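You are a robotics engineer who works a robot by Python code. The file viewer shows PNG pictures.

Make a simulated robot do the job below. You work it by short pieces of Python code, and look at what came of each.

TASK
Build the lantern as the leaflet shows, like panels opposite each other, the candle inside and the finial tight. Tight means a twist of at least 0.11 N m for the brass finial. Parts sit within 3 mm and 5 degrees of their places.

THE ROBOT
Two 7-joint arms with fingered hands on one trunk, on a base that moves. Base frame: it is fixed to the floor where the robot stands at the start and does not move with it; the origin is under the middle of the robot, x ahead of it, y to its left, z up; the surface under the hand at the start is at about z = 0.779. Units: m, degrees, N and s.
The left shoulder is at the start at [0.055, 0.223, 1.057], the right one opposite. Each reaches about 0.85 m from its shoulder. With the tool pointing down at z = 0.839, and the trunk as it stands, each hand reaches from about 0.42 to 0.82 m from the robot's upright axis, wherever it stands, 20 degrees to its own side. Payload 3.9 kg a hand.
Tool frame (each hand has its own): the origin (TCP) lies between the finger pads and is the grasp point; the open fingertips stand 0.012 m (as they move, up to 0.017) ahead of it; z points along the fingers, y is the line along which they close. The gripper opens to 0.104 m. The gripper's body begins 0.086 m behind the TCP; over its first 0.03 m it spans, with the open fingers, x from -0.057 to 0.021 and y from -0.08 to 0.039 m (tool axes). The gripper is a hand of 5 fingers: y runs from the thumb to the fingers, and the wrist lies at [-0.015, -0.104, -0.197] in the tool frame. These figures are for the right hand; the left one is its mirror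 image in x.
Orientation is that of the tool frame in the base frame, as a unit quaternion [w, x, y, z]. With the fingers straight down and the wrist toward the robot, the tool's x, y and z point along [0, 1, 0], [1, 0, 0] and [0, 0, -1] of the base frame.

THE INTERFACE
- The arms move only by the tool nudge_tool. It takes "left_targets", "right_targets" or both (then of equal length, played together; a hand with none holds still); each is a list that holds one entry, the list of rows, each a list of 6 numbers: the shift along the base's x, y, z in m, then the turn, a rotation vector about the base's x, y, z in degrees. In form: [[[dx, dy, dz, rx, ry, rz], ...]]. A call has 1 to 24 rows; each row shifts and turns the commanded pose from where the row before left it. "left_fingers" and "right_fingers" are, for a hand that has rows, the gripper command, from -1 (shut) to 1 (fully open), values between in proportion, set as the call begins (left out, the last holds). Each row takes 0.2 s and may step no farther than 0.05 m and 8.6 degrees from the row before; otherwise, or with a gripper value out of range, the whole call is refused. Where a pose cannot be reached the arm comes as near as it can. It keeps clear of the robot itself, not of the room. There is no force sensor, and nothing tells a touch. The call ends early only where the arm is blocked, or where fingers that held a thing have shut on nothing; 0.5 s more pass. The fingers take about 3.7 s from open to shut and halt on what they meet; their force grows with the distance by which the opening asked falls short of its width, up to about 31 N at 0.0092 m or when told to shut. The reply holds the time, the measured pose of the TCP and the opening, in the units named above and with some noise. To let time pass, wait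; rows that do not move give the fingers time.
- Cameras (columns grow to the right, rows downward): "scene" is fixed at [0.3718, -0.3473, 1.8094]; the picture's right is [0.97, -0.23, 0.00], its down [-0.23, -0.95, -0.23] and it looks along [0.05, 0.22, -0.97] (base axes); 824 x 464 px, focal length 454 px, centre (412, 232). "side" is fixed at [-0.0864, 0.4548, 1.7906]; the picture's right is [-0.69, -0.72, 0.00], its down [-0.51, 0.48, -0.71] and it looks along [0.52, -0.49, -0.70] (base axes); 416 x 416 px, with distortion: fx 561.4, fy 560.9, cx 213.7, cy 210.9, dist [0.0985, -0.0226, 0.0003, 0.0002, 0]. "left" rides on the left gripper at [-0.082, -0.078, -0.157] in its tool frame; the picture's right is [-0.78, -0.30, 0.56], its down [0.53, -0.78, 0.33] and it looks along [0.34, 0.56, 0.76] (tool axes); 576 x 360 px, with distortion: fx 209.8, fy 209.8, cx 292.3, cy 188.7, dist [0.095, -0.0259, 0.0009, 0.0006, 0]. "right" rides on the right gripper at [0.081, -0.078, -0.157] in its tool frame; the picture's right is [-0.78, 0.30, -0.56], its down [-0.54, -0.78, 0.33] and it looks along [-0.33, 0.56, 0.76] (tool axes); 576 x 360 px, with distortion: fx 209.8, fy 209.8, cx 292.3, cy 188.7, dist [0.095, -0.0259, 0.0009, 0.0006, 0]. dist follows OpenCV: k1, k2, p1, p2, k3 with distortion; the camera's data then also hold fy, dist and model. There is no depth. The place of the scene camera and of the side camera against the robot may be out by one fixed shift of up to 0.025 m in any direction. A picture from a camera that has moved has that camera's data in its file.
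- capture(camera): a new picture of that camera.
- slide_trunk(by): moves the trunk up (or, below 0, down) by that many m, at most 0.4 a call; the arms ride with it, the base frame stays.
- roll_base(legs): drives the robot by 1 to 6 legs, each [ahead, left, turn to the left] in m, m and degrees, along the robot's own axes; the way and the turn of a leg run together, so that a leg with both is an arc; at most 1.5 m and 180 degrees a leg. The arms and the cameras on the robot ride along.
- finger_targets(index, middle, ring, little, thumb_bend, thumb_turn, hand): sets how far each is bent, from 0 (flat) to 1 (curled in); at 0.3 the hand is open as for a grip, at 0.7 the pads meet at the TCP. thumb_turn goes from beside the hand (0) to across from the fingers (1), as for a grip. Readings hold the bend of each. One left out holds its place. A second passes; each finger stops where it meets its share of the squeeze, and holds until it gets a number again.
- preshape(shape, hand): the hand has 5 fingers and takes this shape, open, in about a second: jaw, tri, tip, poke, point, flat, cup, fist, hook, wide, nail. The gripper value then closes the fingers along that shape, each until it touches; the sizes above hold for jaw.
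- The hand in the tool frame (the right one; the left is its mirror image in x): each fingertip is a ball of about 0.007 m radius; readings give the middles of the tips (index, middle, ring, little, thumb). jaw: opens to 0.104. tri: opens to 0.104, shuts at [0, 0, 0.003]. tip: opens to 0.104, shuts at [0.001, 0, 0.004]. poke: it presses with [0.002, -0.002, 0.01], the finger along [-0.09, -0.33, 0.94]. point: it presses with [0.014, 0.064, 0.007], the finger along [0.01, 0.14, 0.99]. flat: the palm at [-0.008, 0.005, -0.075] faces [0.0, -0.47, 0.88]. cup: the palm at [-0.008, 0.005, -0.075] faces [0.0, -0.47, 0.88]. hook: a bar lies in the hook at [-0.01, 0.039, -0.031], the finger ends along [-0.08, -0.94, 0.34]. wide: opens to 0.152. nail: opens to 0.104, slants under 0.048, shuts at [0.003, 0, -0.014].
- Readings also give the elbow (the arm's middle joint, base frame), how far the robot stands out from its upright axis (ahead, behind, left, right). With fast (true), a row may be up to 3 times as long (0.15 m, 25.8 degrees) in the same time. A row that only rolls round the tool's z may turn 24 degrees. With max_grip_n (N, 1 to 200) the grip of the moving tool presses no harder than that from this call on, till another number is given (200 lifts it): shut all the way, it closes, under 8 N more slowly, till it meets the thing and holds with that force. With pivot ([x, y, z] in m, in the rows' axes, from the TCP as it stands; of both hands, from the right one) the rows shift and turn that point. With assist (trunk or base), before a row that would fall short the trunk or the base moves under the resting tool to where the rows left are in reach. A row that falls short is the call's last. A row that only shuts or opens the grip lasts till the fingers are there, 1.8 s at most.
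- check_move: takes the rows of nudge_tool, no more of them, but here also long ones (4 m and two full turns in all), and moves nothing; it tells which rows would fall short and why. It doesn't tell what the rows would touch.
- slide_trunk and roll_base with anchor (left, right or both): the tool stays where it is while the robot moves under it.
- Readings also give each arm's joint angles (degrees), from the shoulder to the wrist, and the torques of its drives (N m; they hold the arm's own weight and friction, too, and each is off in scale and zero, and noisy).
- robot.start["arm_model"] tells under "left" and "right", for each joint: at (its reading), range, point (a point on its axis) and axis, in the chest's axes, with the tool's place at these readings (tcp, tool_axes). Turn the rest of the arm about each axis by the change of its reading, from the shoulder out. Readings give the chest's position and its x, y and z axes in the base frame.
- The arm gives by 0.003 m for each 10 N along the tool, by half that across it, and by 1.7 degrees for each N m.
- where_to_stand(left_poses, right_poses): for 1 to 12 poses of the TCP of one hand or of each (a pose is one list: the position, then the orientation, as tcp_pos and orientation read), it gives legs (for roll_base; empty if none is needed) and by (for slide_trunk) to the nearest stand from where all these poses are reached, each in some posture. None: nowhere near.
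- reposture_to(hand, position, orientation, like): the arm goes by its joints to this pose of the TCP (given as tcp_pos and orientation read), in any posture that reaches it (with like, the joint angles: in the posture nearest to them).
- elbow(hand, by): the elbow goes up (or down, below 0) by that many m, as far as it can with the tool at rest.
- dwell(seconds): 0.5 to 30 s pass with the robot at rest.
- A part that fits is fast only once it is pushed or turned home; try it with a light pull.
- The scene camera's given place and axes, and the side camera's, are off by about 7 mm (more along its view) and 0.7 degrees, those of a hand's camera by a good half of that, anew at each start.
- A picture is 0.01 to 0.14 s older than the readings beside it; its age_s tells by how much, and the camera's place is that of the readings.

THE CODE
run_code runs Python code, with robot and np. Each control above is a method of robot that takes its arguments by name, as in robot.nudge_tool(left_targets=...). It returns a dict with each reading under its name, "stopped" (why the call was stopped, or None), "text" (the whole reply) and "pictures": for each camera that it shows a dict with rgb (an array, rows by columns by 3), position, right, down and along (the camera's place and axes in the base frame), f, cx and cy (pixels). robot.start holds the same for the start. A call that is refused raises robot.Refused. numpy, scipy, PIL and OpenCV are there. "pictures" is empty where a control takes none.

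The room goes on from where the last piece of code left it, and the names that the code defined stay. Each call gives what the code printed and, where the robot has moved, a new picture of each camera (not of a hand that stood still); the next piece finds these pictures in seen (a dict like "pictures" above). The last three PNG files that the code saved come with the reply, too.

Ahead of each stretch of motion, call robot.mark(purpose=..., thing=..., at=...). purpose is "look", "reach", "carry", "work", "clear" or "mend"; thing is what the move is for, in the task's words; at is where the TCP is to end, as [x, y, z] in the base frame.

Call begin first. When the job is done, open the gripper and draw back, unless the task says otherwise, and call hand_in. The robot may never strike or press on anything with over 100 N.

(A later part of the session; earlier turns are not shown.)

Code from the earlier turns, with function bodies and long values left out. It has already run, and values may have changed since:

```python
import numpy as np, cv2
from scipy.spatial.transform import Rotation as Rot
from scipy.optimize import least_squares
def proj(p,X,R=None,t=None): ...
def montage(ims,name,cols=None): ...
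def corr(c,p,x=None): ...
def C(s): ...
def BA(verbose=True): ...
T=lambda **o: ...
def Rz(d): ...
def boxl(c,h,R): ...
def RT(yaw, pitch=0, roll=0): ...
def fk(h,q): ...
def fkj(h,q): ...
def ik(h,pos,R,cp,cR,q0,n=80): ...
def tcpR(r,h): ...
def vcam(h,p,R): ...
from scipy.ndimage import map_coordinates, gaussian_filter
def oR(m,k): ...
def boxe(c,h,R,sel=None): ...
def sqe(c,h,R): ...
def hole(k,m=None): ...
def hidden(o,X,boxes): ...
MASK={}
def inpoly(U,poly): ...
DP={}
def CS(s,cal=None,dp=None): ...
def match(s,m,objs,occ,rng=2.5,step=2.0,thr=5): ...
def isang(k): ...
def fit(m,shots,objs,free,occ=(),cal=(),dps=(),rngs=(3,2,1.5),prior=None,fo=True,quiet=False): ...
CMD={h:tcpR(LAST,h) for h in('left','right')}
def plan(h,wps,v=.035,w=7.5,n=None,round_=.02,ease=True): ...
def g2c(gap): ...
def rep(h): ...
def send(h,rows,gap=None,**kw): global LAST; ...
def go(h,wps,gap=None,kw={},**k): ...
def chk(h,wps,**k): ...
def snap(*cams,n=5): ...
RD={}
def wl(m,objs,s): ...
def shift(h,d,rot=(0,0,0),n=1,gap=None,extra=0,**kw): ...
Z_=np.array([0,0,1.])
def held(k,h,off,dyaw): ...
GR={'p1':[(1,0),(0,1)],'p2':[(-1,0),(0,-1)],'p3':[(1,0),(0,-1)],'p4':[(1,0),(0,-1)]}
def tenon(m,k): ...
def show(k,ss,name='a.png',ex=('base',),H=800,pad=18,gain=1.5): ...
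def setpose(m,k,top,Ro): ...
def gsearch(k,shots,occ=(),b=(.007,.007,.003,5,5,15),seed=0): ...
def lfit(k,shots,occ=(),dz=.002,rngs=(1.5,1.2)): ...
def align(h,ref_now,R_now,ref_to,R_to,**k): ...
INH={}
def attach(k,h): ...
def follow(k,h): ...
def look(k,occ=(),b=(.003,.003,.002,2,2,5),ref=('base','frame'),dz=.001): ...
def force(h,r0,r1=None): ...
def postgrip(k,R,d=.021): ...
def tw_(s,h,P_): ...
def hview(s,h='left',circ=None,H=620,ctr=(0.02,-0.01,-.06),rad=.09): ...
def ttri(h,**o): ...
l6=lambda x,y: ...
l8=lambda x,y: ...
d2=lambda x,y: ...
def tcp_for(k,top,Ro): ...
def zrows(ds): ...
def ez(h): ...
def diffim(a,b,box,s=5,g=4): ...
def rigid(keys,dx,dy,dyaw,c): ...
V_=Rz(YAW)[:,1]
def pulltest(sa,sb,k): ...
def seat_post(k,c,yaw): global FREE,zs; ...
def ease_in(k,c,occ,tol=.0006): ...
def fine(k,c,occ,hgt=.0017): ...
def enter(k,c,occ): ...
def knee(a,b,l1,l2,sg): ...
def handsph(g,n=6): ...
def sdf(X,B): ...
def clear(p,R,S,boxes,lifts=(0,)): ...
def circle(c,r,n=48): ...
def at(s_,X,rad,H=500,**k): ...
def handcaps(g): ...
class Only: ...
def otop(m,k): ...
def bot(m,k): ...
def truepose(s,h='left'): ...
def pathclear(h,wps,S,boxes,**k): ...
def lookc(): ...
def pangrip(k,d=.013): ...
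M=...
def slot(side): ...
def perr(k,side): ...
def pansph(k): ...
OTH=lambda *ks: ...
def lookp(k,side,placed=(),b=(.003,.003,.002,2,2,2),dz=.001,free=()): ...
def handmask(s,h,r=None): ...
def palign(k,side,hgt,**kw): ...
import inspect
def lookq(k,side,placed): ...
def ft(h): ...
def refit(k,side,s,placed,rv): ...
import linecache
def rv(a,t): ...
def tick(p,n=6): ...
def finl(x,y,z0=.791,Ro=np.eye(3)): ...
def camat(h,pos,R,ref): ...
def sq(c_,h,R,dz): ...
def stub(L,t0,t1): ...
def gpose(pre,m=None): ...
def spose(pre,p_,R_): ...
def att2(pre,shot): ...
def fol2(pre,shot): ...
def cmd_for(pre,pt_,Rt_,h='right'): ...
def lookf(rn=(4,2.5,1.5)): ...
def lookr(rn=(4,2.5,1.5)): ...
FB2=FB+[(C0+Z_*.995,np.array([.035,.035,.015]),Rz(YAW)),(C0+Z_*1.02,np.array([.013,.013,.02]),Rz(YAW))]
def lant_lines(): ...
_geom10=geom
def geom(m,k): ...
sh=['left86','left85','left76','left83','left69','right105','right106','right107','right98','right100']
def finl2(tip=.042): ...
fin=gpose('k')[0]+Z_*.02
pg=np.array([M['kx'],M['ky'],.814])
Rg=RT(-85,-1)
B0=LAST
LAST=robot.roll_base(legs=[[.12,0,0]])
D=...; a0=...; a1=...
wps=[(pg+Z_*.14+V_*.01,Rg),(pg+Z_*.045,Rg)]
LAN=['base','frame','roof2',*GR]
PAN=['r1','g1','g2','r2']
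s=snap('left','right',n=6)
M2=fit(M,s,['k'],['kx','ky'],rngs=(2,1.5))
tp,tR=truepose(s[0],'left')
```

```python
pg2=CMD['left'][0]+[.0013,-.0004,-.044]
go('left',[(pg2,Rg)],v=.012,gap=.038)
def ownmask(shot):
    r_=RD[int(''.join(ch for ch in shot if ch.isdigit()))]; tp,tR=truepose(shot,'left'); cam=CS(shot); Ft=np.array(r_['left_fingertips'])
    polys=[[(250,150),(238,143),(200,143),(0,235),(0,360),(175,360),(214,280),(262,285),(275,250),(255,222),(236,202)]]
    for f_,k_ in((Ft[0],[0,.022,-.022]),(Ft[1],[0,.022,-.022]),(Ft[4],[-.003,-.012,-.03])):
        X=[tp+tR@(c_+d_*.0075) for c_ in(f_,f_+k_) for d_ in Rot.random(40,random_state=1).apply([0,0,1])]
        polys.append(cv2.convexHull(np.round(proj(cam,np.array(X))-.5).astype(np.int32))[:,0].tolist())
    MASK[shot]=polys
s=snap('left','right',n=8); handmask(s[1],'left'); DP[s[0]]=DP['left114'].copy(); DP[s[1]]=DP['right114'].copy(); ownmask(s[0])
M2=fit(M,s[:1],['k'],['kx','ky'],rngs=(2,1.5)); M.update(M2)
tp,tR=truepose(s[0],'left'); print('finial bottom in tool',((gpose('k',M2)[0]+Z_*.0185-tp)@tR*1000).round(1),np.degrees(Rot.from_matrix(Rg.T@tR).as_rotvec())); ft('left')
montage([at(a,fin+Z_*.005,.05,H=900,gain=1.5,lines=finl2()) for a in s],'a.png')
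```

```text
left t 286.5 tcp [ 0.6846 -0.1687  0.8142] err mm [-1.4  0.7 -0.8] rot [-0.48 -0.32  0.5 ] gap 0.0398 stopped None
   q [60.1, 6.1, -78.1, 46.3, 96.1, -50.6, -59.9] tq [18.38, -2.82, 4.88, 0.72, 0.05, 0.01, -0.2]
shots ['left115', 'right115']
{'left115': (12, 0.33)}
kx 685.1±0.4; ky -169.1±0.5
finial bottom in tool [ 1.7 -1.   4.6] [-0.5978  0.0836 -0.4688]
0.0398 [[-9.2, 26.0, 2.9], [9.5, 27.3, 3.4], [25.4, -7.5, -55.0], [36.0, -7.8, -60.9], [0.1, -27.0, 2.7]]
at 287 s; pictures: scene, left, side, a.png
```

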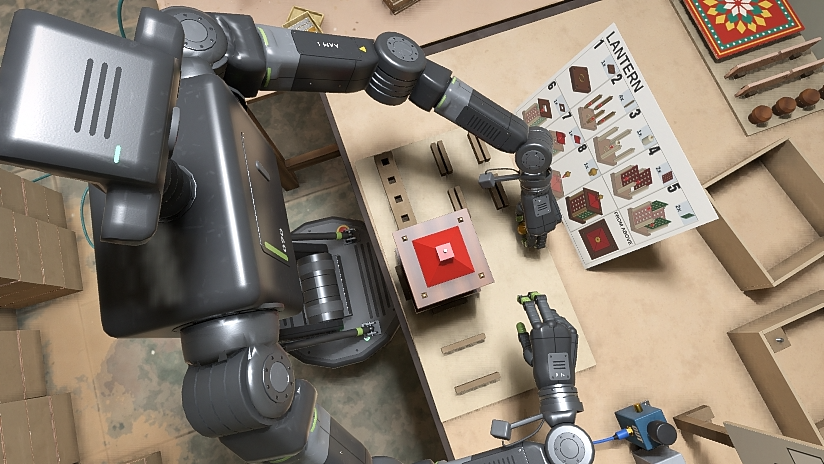

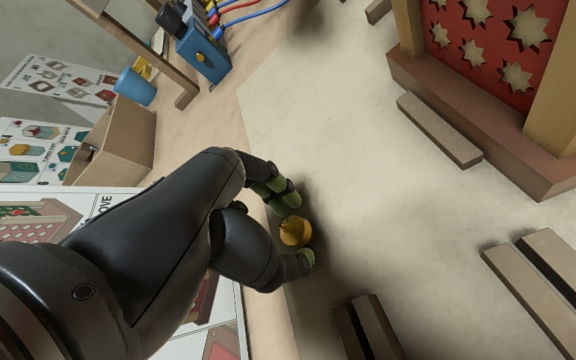

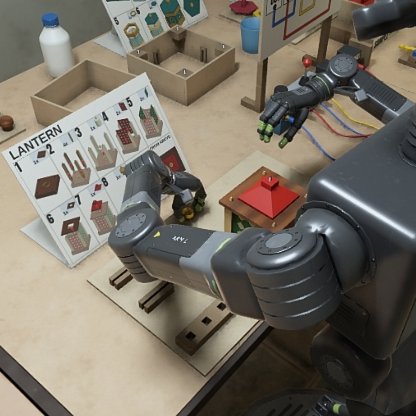

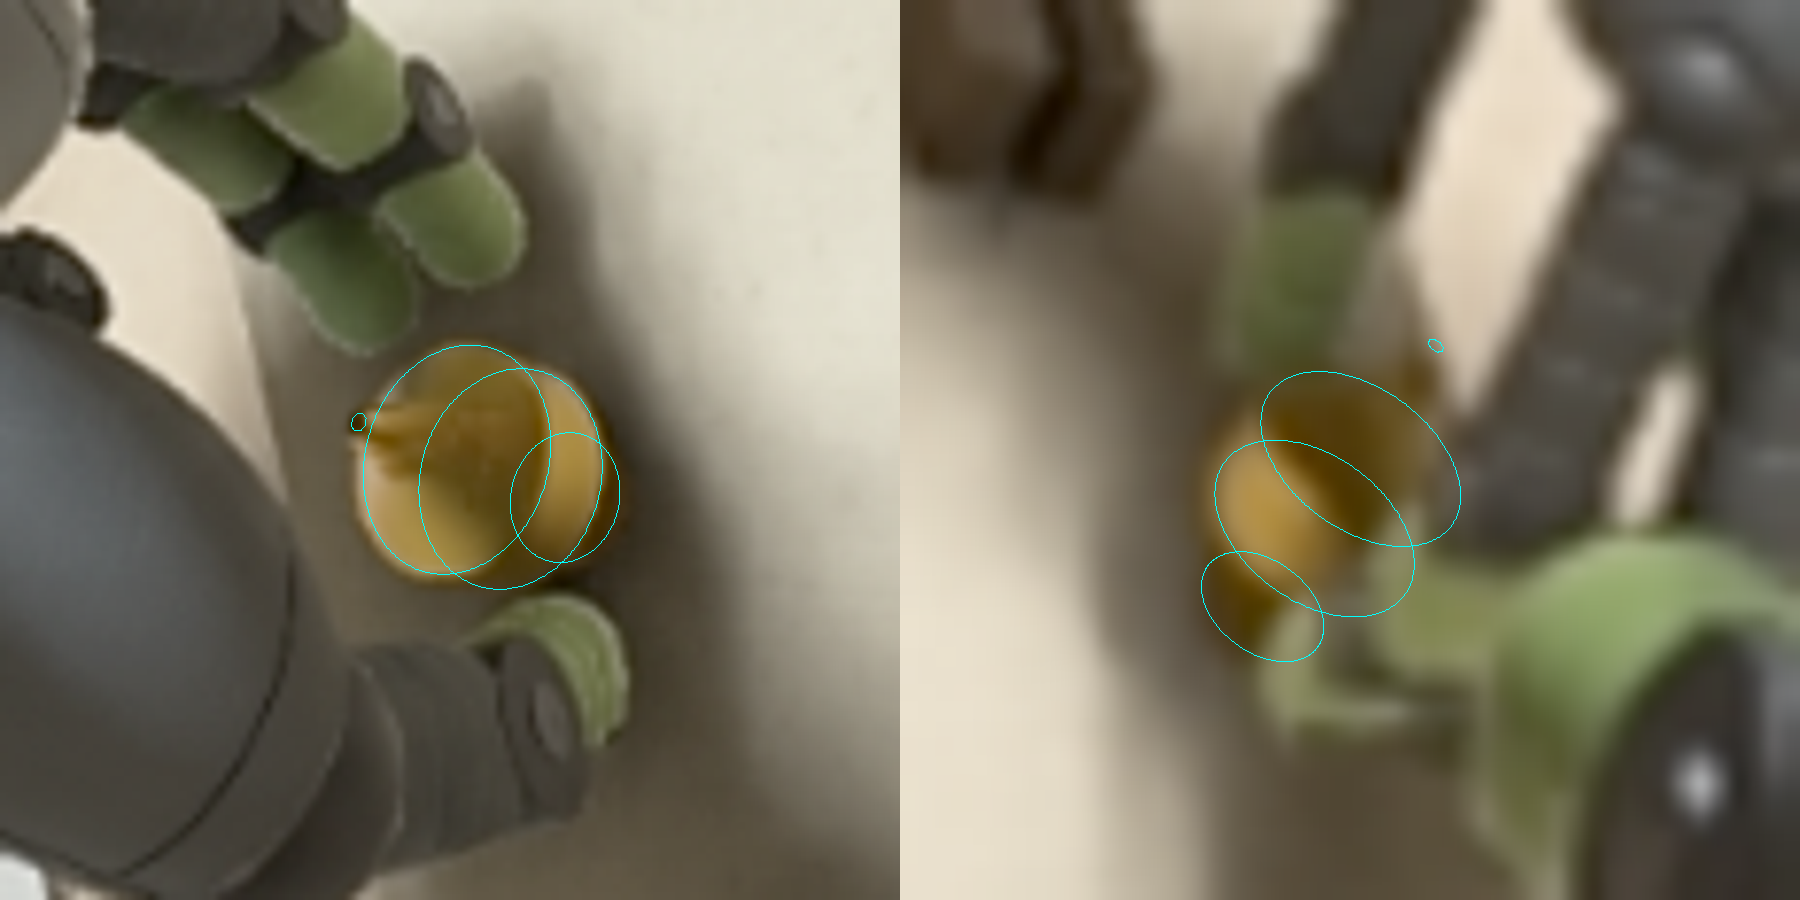

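```python
d=tR@np.array([.0018,-.001,.0013])
send('left',[[float(d[0]),float(d[1]),float(d[2]),0,0,0]])
send('left',[[0.]*6],gap=0,max_grip_n=12); ft('left')
s=snap('left','right',n=8); handmask(s[1],'left'); DP[s[0]]=DP['left114'].copy(); DP[s[1]]=DP['right114'].copy(); ownmask(s[0])
tp,tR=truepose(s[0],'left'); print('band in tool',((gpose('k')[0]+Z_*.0185-tp)@tR*1000).round(1))
montage([at(a,fin+Z_*.005,.05,H=900,gain=1.5,lines=finl2()) for a in s],'a.png')
```

```text
left t 287.2 tcp [ 0.6858 -0.1691  0.812 ] err mm [-1.9 -0.8 -1.7] rot [-0.48 -0.32  0.5 ] gap 0.0398 stopped None
   q [60.0, 5.5, -77.8, 44.9, 96.5, -50.8, -60.9] tq [18.7, -2.66, 4.37, 1.35, -0.02, 0.01, -0.15]
left t 289.7 tcp [ 0.686  -0.1686  0.8118] err mm [-1.7 -0.3 -1.9] rot [-0.48 -0.32  0.5 ] gap 0.0164 stopped None
   q [60.0, 5.5, -77.7, 44.8, 96.5, -50.8, -61.1] tq [18.63, -2.85, 4.48, 0.53, -0.03, -0.12, -0.24]
0.0164 [[-8.4, 15.0, 4.6], [8.6, 15.5, 3.8], [25.0, -5.6, -63.3], [36.5, -7.2, -69.7], [-0.1, -18.8, 3.4]]
shots ['left116', 'right116']
band in tool [ 0.3 -1.   2.2]
at 290 s; pictures: scene, left, side, a.png
```

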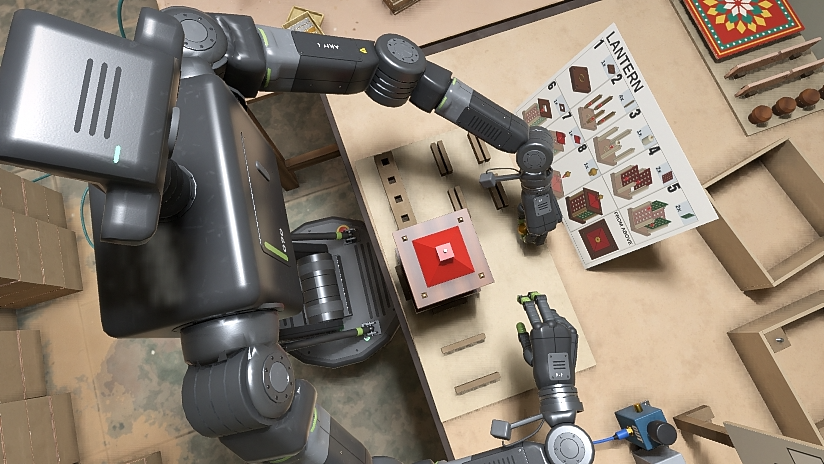

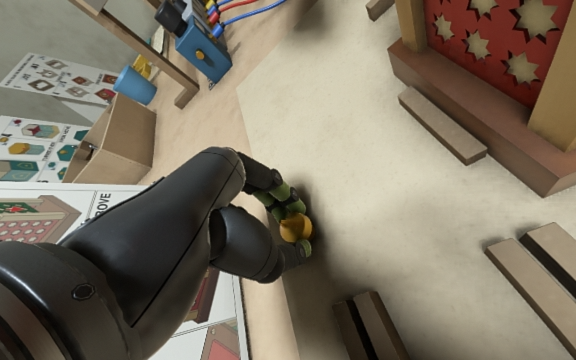

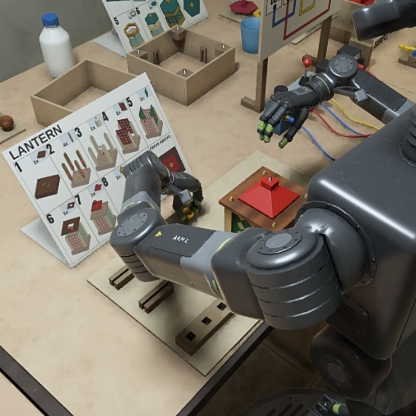

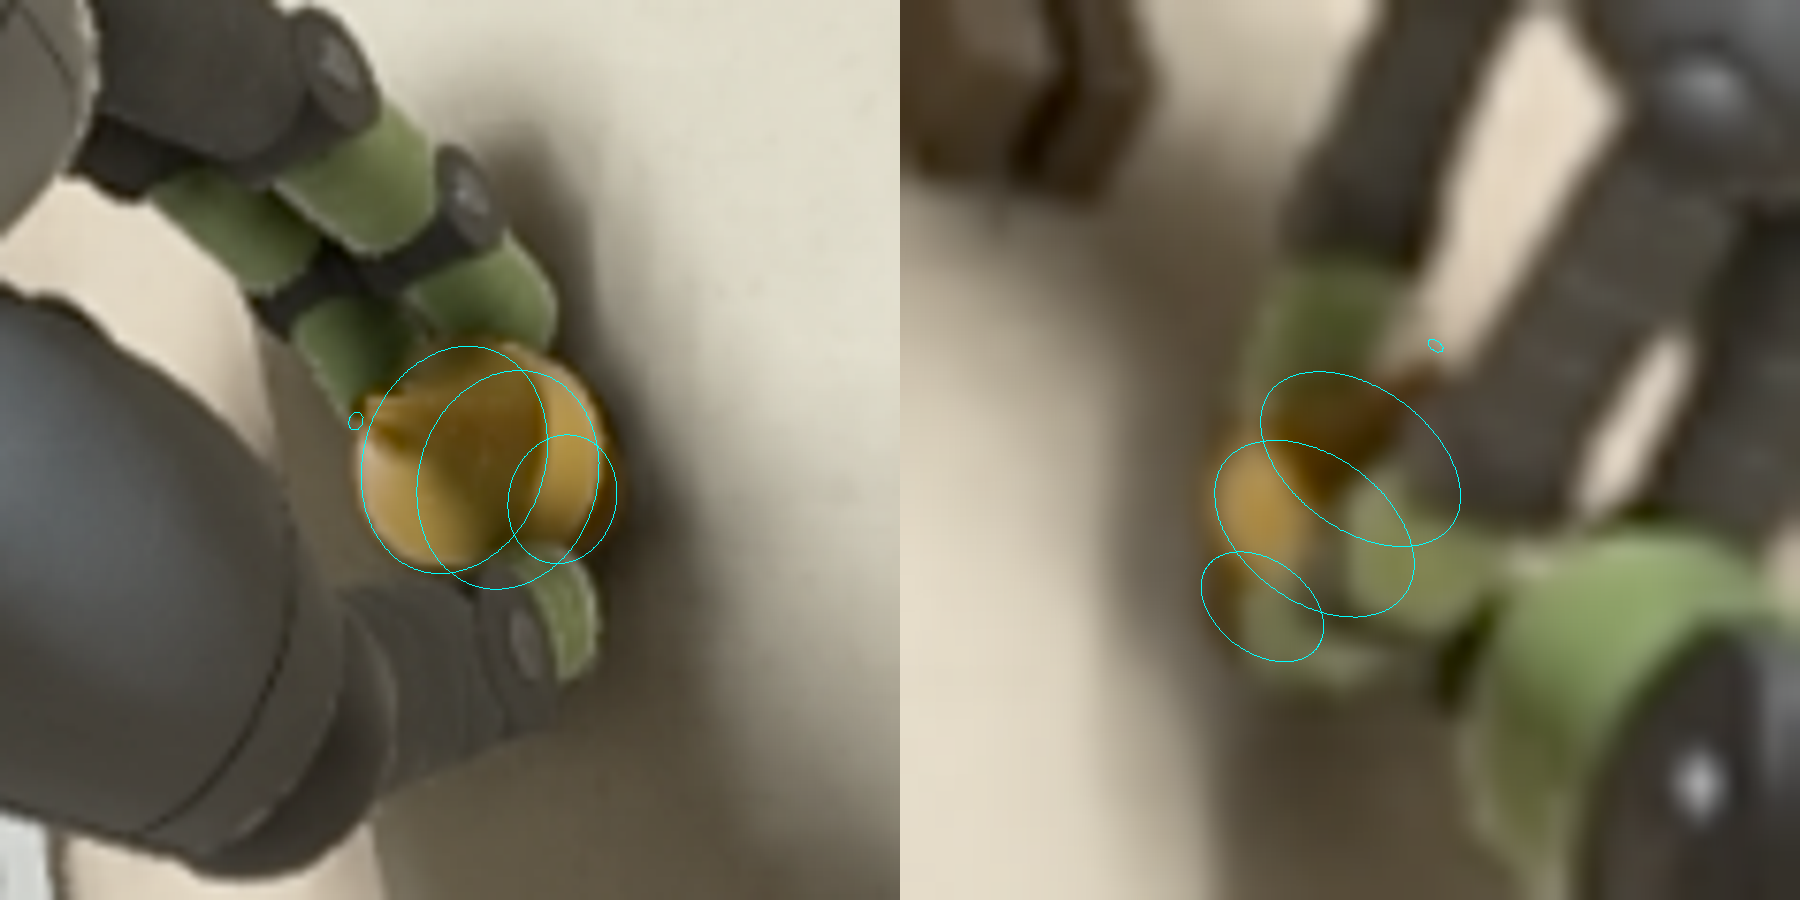

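```python
ro,Rr=gpose('r'); BT=np.array([ro[0],ro[1]-.0003,ro[2]+M['rz2']]); print(BT)
L=circle(BT,.0025)+circle(BT+Z_*.010,.0025)
montage([at(a,BT,.025,H=600,gain=1.3,lines=L+wl(M,['roof2'],a)) for a in('left113','right114','right111')],'a.png')
p=CMD['left'][0]
for y0 in(40,20):
    Rt=RT(y0,-3); pt=BT+Z_*(.010+.008+.0215+.001)
    wps=[(p+Z_*.05,None),(np.r_[p[:2],1.10],RT(-70,-2)),(pt+Z_*.035,Rt),(pt,Rt)]
    rows=plan('left',wps,n=12,round_=.03)+[[0,0,-.01,0,0,0]]+[[0,0,0,0,0,-24.]]*11
    print(y0,robot.check_move(left_targets=[rows])['text'][:700])
pathclear('left',wps,np.r_[handsph(.026),[[0,0,.012,.012]]],FB2,v=.025,round_=.03)
```

```text
[ 0.4707 -0.2128  1.029 ]
40 every row is in reach
left fingertips at the last pose, as now bent (base frame): [[0.465, -0.195, 1.054], [0.453, -0.208, 1.055], [0.46, -0.238, 1.122], [0.454, -0.247, 1.128], [0.484, -0.226, 1.054]]
20 every row is in reach
left fingertips at the last pose, as now bent (base frame): [[0.471, -0.194, 1.054], [0.456, -0.202, 1.055], [0.452, -0.233, 1.122], [0.443, -0.239, 1.128], [0.478, -0.23, 1.054]]
clearance mm [51, 54, 63, 76, 93, 112, 121, 128, 134, 139, 148, 158, 158, 146, 134, 122, 112, 100, 85, 71, 60, 51, 43, 39, 29, 14, 5]
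at 290 s; pictures: scene, side, a.png
```

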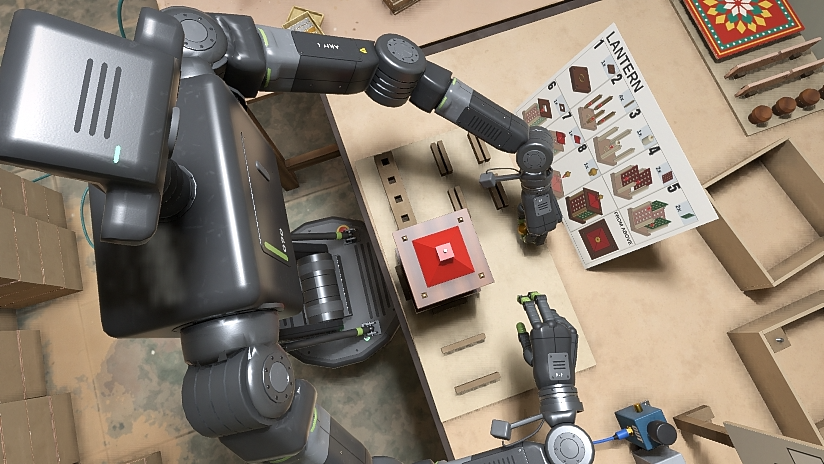

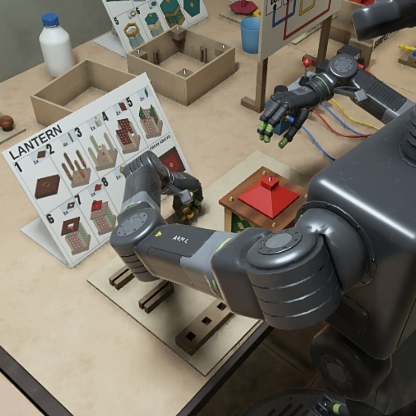

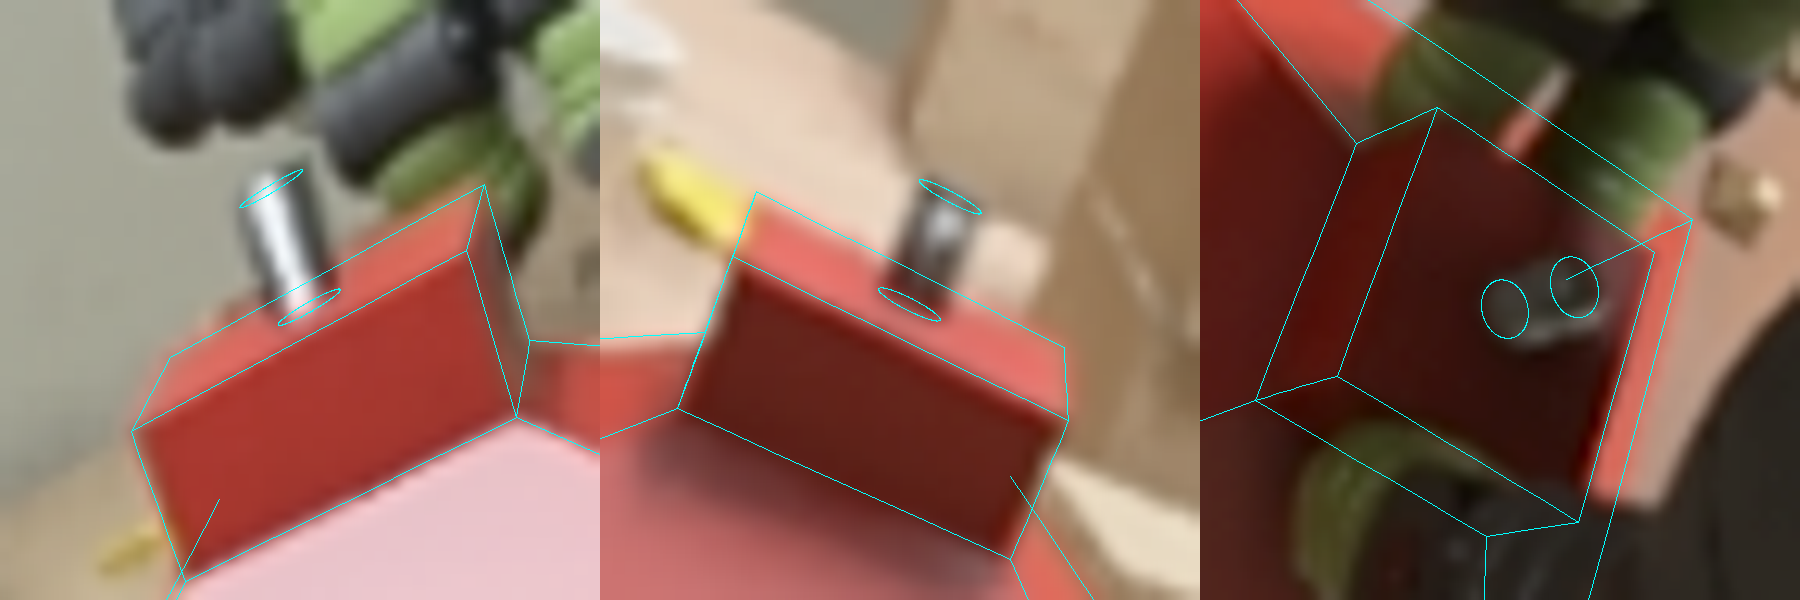

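```python
o_,R_=gpose('k'); R_=Rot.from_rotvec(np.radians(2.5)*tR[:,0]).as_matrix()
INH['k']=(tR.T@(o_-tp),tR.T@R_); print(INH['k'][0],R_[:,2]@tR)
robot.mark(purpose='carry',thing='finial',at=[float(a) for a in pt-Z_*.012])
go('left',wps,v=.03,w=8,round_=.03); ft('left')
def folk(shot):
    tp,tR=truepose(shot,'left'); R_=tR@INH['k'][1]; z=R_[:,2]; spose('k',tp+tR@INH['k'][0],Rot.from_rotvec(np.cross(Z_,z)).as_matrix())
def attk(shot):
    tp,tR=truepose(shot,'left'); o_,R_=gpose('k'); INH['k']=(tR.T@(o_-tp),tR.T@R_)
s=snap('left','right',n=10); handmask(s[1],'left'); DP[s[1]]=DP['right114'].copy()
fit(M,s,LAN,[],occ=PAN,dps=s,rngs=(3,2,1.5)); folk(s[0])
print((gpose('k')[0]-BT)*1000,M['ka'],M['kb'])
montage([at(a,BT+Z_*.025,.045,H=900,gain=1.5,lines=finl2()+L+wl(M,['roof2'],a)) for a in s],'a.png')
montage([at(a,BT+Z_*.025,.045,H=900,gain=1.5) for a in s],'b.png')
```

```text
[ 0.0002 -0.0015  0.0207] [ 0.0013  0.0715 -0.9974]
left t 294.9 tcp [ 0.4704 -0.2117  1.0674] err mm [-0.3  1.1 -2.1] rot [ 0.38 -0.15  0.72] gap 0.0175 stopped None
   q [102.7, -9.1, -96.5, 111.8, 72.5, -108.8, 138.3] tq [13.76, 0.48, 6.22, -2.95, -1.09, -0.98, -0.19]
0.0175 [[-8.7, 15.8, 3.4], [9.7, 14.5, 2.9], [25.2, -4.4, -64.6], [36.7, -5.9, -71.4], [0.0, -17.6, 3.6]]
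shots ['left117', 'right117']
{'left117': (545, 0.22), 'right117': (735, 0.18)}

left117 [-0.6421 -0.5121 -0.6624] [ 0.0287 -0.3263 -0.073 ]
right117 [ 0.7997  0.9796 -0.8943] [-0.0893  0.0674 -0.072 ]
[-0.4089  2.3005 19.3373] 0.18708725775859805 0.7181738877706276
at 295 s; pictures: scene, left, side, a.png, b.png
```

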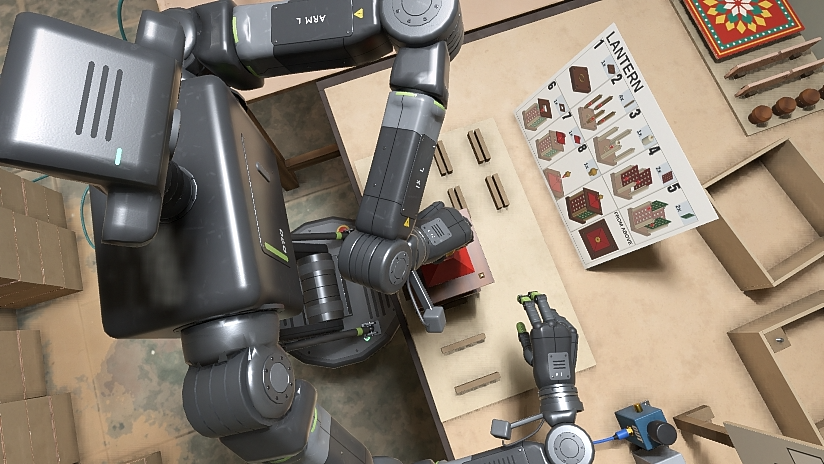

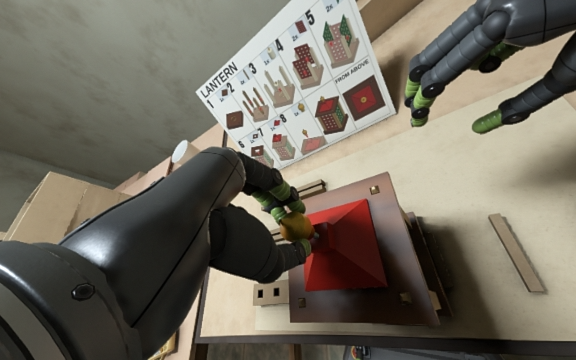

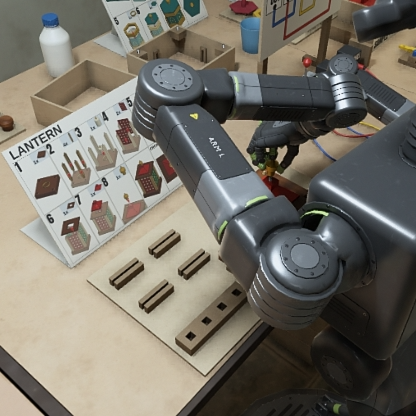

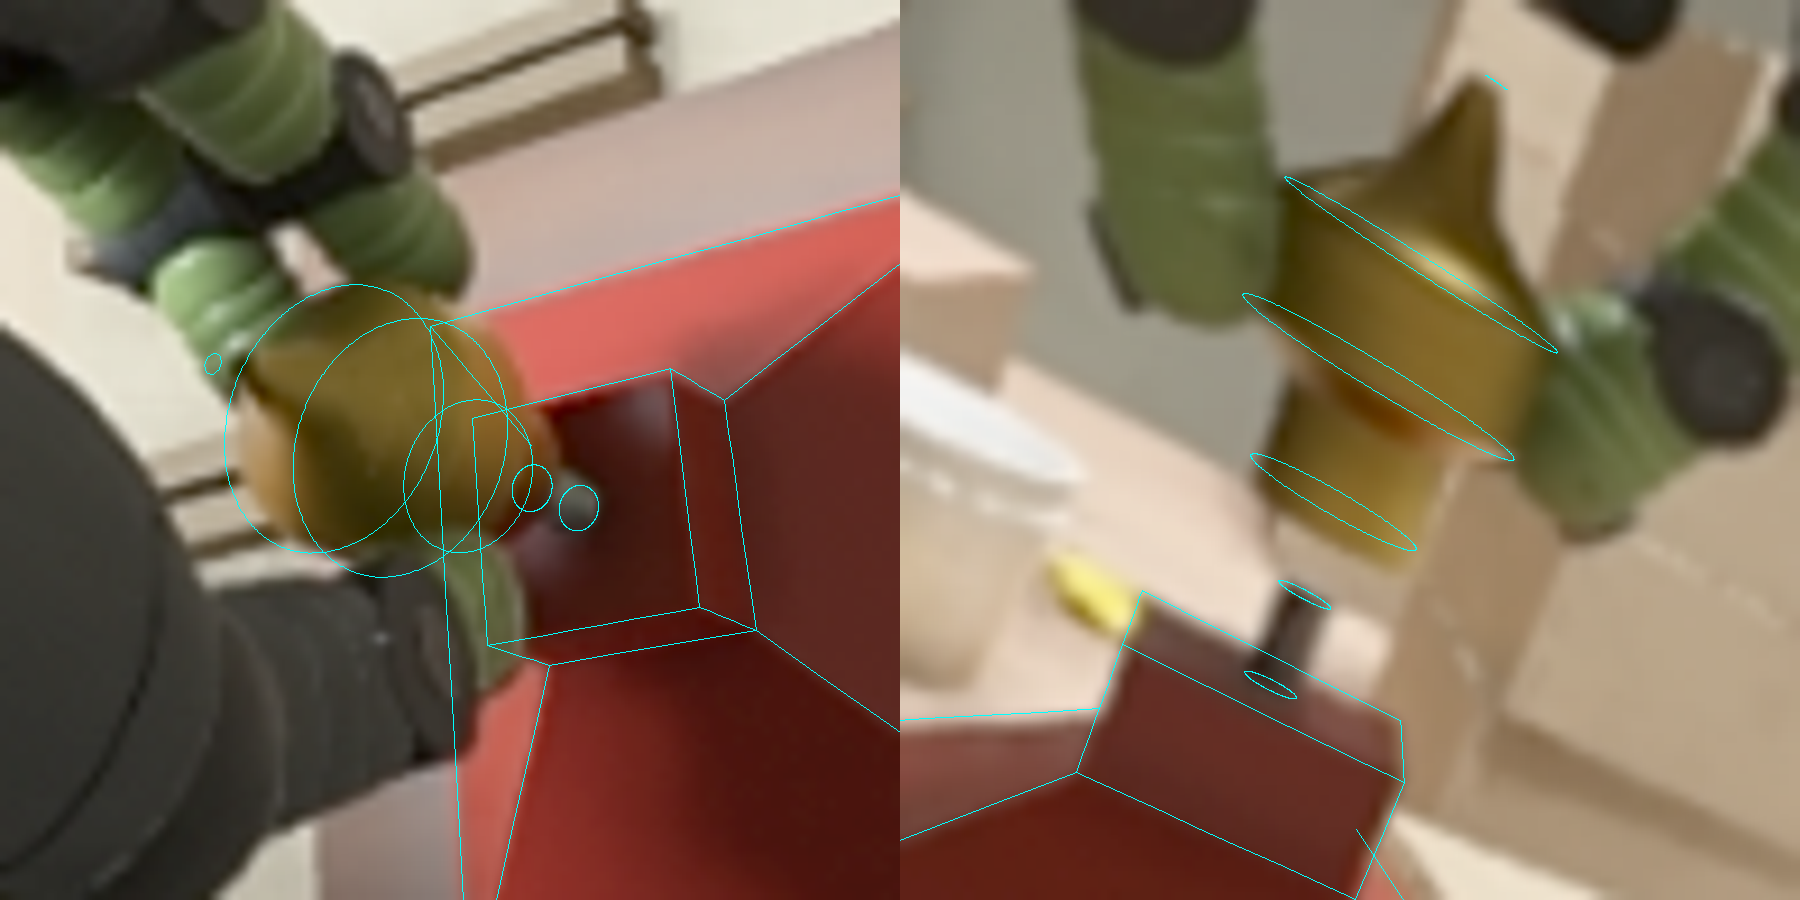

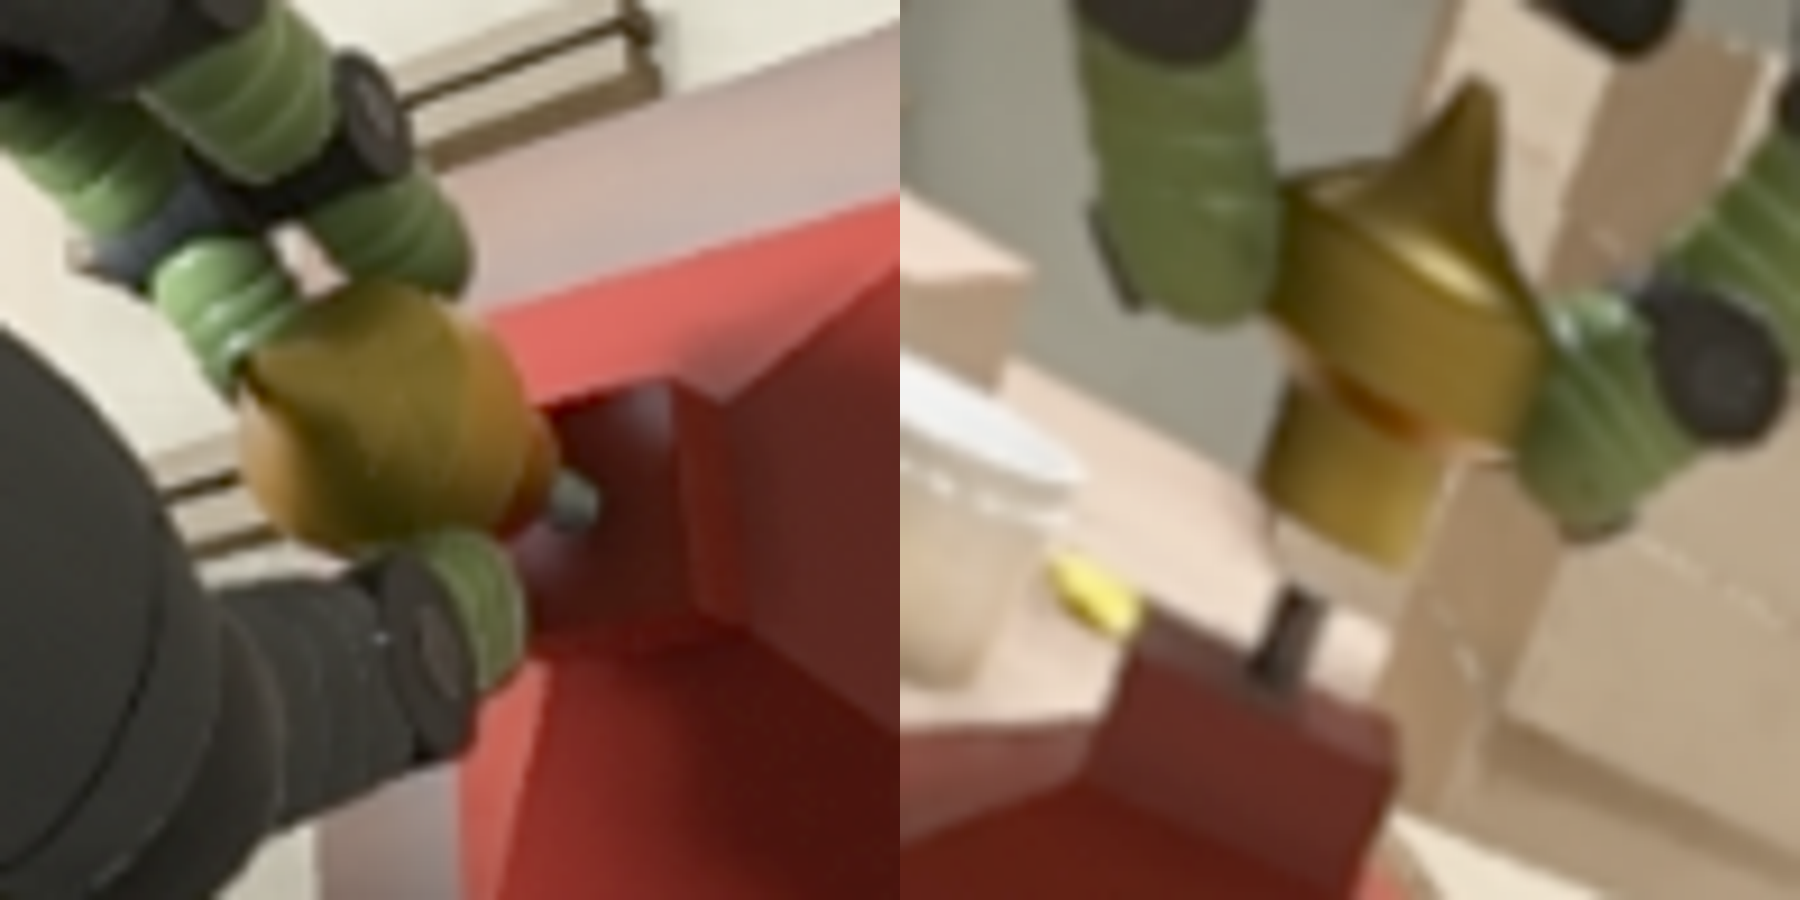

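```python
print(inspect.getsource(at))
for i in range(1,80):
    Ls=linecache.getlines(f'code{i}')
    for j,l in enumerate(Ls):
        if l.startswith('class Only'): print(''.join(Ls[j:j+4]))
KP=dict(rs=.008,z0=.010,r=.013,z1=.014,z2=.024,r3=.005,z3=.031,r4=.0012,z4=.042)
def kcont(o,z,cam,kp):
    """contour samples of the finial: points, tangents, tag"""
    v=cam-o; w=v-z*(v@z); dist=np.linalg.norm(w); w/=dist; u=np.cross(z,w); hc=v@z
    prof=[(kp['rs'],0),(kp['rs'],kp['z0']),(kp['r'],kp['z1']),(kp['r'],kp['z2']),(kp['r3'],kp['z3']),(kp['r4'],kp['z4'])]
    X=[];Tn=[];ok=[]
    for (ra,za),(rb,zb) in zip(prof[:-1],prof[1:]):
        k_=(rb-ra)/(zb-za); cs=(ra+k_*(hc-za))/dist; al=np.arccos(np.clip(cs,-1,1))
        for sg in(-1,1):
            n=w*np.cos(al)+sg*u*np.sin(al); A,B=o+n*ra+z*za,o+n*rb+z*zb
            for t in(.2,.35,.5,.65,.8): X.append(A+(B-A)*t); Tn.append((B-A)/np.linalg.norm(B-A)); ok.append(abs(cs)<.98)
    for (rr,zz),a0,a1 in((prof[0],-70,70),(prof[2],-75,75),(prof[3],-180,165)):
        for a in np.radians(np.linspace(a0,a1,int((a1-a0)/15)+1)):
            n=w*np.cos(a)+u*np.sin(a); X.append(o+n*rr+z*zz); Tn.append(np.cross(z,n)); ok.append(True)
    X=np.array(X); ok=np.array(ok); D=cam-X; D/=np.linalg.norm(D,axis=1)[:,None]
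    Y=X[:,None]+D[:,None]*np.linspace(.001,.04,40)[None,:,None]-o; hz=Y@z; rad=np.linalg.norm(Y-hz[...,None]*z,axis=2)
    ins=(hz>0)&(hz<kp['z4'])&(rad<np.interp(hz,[a[1] for a in prof],[a[0] for a in prof])-.0002)
    return X,np.array(Tn),ok&~ins.any(1)
def tipmask(shot,lshot,X):
    tp,tR=truepose(lshot,'left'); Ft=np.array(RD[int(''.join(ch for ch in lshot if ch.isdigit()))]['left_fingertips']); cam=CS(shot)['position']
    Cn=np.array([tp+tR@(f_+np.array(k_)*t) for f_,k_ in((Ft[0],[0,.022,-.022]),(Ft[1],[0,.022,-.022]),(Ft[4],[-.003,-.012,-.03])) for t in np.linspace(0,1.2,7)])
    D=X-cam; Ln=np.linalg.norm(D,axis=1); D=D/Ln[:,None]; t=(Cn-cam)@D.T; dd=np.linalg.norm((Cn-cam)[:,None]-t[...,None]*D[None],axis=2)
    return ((dd<.0082)&(t<Ln+.003)).any(0)
def kfit(s,o,z,free=(),rngs=(3,2,1.5,1.2),kp=None,show_=True,tiltsd=8):
    kp=dict(kp or KP); x=np.r_[o*1000,np.degrees(z[:2]),[kp[a]*1000 for a in free]]; x00=x.copy()
    def un(x):
        z=np.r_[np.radians(x[3:5]),0]; z[2]=np.sqrt(1-z@z); return x[:3]/1000,z,{**kp,**{a:b/1000 for a,b in zip(free,x[5:])}}
    for rng in rngs:
        o,z,k2=un(x); MT=[]
        for a in s:
            p_=CS(a); X,Tn,ok=kcont(o,z,p_['position'],k2); ok&=~tipmask(a,s[0],X); I=np.where(ok)[0]; U=proj(p_,X[I]); dU=proj(p_,X[I]+Tn[I]*1e-4)-U; n=np.c_[-dU[:,1],dU[:,0]]; n/=np.linalg.norm(n,axis=1)[:,None]
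            img=p_['rgb'].astype(float); img=np.dstack([img.mean(2),(img[...,0]-img[...,1])*2.5,(img[...,1]-img[...,2])*1.5])
            ds=np.arange(-rng-.75,rng+.76,.25); G=U[:,None]+ds[None,:,None]*n[:,None]
            pr=np.stack([map_coordinates(img[...,c_],[G[...,1]-.5,G[...,0]-.5],order=1) for c_ in range(3)],-1)
            g=gaussian_filter(np.linalg.norm(pr[:,4:]-pr[:,:-4],axis=2),(0,1.2),mode='nearest'); dd=ds[2:-2]; rows=[]
            for i,gi in enumerate(g):
                pk=[j for j in range(1,len(gi)-1) if gi[j]>=gi[j-1] and gi[j]>gi[j+1] and gi[j]>4]
                if not pk: continue
                j=max(pk,key=lambda j:gi[j]*np.exp(-.5*(dd[j]/(rng*.6))**2)); d_=dd[j]+.125*(gi[j-1]-gi[j+1])/(gi[j-1]-2*gi[j]+gi[j+1])
                rows.append((I[i],*(U[i]+d_*n[i]),*n[i],min(1,gi[j]/15)))
            MT.append((p_,np.array(rows)))
        def f(x):
            o,z,k2=un(x); r_=[]
            for p_,A in MT:
                X=kcont(o,z,p_['position'],k2)[0][A[:,0].astype(int)]; e_=((proj(p_,X)-A[:,1:3])*A[:,3:5]).sum(1)*A[:,5]/.3; r_.append(np.sign(e_)*np.sqrt(np.log1p(e_*e_)))
            return np.r_[np.concatenate(r_),(x-x00)/np.r_[5,5,5,tiltsd,tiltsd,[1]*len(free)]]
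        so=least_squares(lambda d_:f(x+d_),np.zeros(len(x)),method='lm'); x=x+so.x
    sg=np.sqrt(np.diag(np.linalg.inv(so.jac.T@so.jac))); o,z,k2=un(x)
    print('finial bottom rel boss',((o-BT)*1000).round(2),'lean xy deg',x[3:5].round(1),'sd',sg[:5].round(2),[len(A) for _,A in MT],{a:round(k2[a]*1000,1) for a in free})
    if show_:
        ims=[]
        for a in s:
            X,Tn,ok=kcont(o,z,CS(a)['position'],k2); ok&=~tipmask(a,s[0],X)
            ims.append(at(a,BT+Z_*.022,.04,H=800,gain=1.5,lines=[(p_-t*.0005,p_+t*.0005) for p_,t in zip(X[ok],Tn[ok])]+wl(M,['roof2'],a)+circle(BT,.0025)))
        montage(ims,'a.png')
    return o,z,k2
# refine the roof (level) with the two present views
M.update(ra=0.,rb=0.); M.update(fit(M,s,LAN,['rx','ry','ryaw','rz'],occ=PAN+['k'],dps=s,rngs=(2,1.5,1.2)))
BT=gpose('r')[0]+Z_*M['rz2']; print(BT)
o_,R_=gpose('k')
ko,kz,KP=kfit(s,o_+[0,-.0015,-.0015],R_[:,2],free=list(KP))
```

```text
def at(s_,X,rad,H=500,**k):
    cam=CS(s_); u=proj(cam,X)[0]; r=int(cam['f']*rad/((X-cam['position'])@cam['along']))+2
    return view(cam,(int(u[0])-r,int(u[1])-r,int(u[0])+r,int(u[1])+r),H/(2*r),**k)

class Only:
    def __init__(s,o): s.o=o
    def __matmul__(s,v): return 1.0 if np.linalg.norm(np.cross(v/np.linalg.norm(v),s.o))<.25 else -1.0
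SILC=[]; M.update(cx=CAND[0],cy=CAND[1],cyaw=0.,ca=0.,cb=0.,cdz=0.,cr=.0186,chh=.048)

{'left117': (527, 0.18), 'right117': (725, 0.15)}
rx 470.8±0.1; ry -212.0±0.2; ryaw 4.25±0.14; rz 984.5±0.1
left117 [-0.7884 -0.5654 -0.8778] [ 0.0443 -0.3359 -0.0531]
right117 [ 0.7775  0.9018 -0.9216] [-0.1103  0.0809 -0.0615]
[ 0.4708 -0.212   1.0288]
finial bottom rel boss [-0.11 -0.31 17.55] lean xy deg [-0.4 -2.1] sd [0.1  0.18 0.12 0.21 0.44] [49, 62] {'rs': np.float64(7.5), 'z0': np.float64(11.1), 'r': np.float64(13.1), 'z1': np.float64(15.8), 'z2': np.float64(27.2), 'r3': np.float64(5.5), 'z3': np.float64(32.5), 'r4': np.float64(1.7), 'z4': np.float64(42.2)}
at 295 s; pictures: a.png
```

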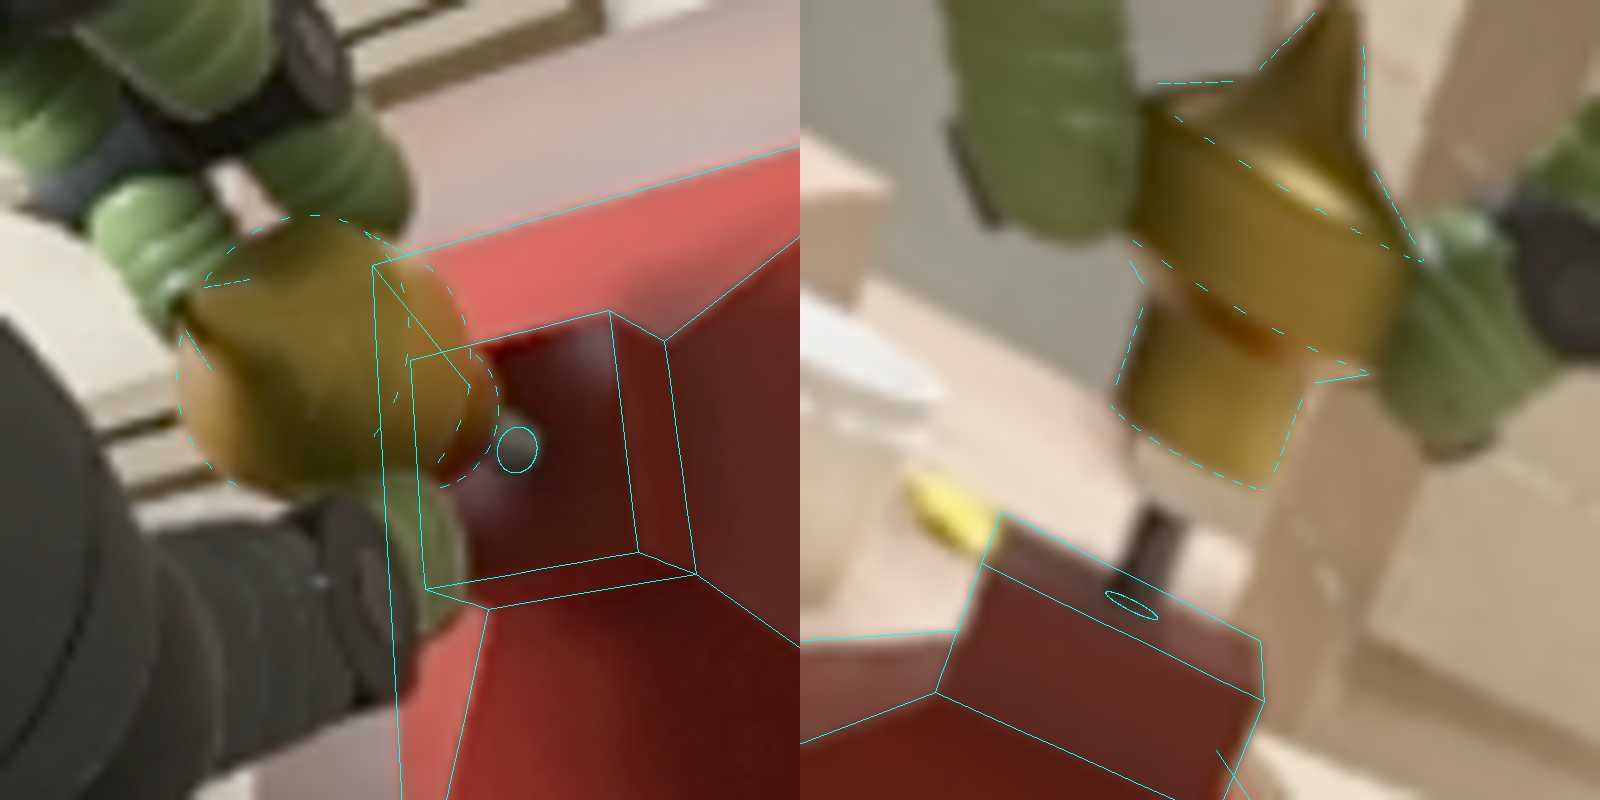

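```python
def kcmd(ko,kz,hgt,fr=.8):
    dR=Rot.from_rotvec(np.cross(kz,Z_)*fr).as_matrix(); pc,Rc=CMD['left']
    return BT+Z_*hgt+dR@(pc-ko),dR@Rc
def katt(shot,ko,kz):
    tp,tR=truepose(shot,'left'); INH['kk']=(tR.T@(ko-tp),tR.T@kz); print('in hand',(INH['kk'][0]*1000).round(1),np.degrees(INH['kk'][1][:2]).round(1))
def lookk(guess=None,rngs=(2.5,2,1.5,1.2),n=10):
    global BT
    s=snap('left','right',n=n); handmask(s[1],'left'); DP[s[1]]=DP['right117'].copy()
    tp,tR=truepose(s[0],'left'); o_=tp+tR@INH['kk'][0] if guess is None else guess; spose('k',o_+Z_*.002,np.eye(3))
    fit(M,s,LAN,[],occ=PAN+['k'],dps=s[:1],rngs=(4,2.5),quiet=True)
    fit(M,s[:1],['frame','roof2'],[],occ=['k'],dps=s[:1],rngs=(1.5,),quiet=True)
    tp,tR=truepose(s[0],'left')
    o_,z_=(tp+tR@INH['kk'][0],tR@INH['kk'][1]) if guess is None else (guess,Z_)
    ko,kz,_=kfit(s,o_,z_,rngs=rngs); katt(s[0],ko,kz); return ko,kz,s
katt(s[0],ko,kz)
r0=LAST
pt,Rt=kcmd(ko,kz,.0108)
go('left',[(pt+Z_*.003,Rt),(pt,Rt)],v=.003,w=1.2,round_=.001); ft('left'); force('left',r0); rK=LAST
ko,kz,s=lookk()
```

```text
in hand [-1.6 -1.9 22.9] [-1.3  2.4]
left t 296.3 tcp [ 0.4701 -0.2128  1.0613] err mm [-0.8 -1.  -1.5] rot [ 0.49 -0.5   0.69] gap 0.0169 stopped None
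   q [101.7, -8.2, -97.1, 112.9, 70.9, -107.6, 139.4] tq [13.8, 0.34, 5.88, -3.1, -1.11, -0.93, -0.16]
0.0169 [[-8.0, 16.2, 4.0], [9.7, 14.5, 2.9], [25.2, -4.4, -64.6], [36.7, -5.9, -71.4], [0.0, -17.6, 3.6]]
   ext F [-0.4  0.3  1.1] T [-0.03  0.04 -0.04]
shots ['left118', 'right118']
finial bottom rel boss [-0.17 -0.48  9.51] lean xy deg [-0.9 -0.9] sd [0.1  0.14 0.07 0.24 0.33] [50, 61] {}
in hand [-0.4 -1.  23.1] [-1.6  1.7]
at 296 s; pictures: scene, left, side, a.png
```

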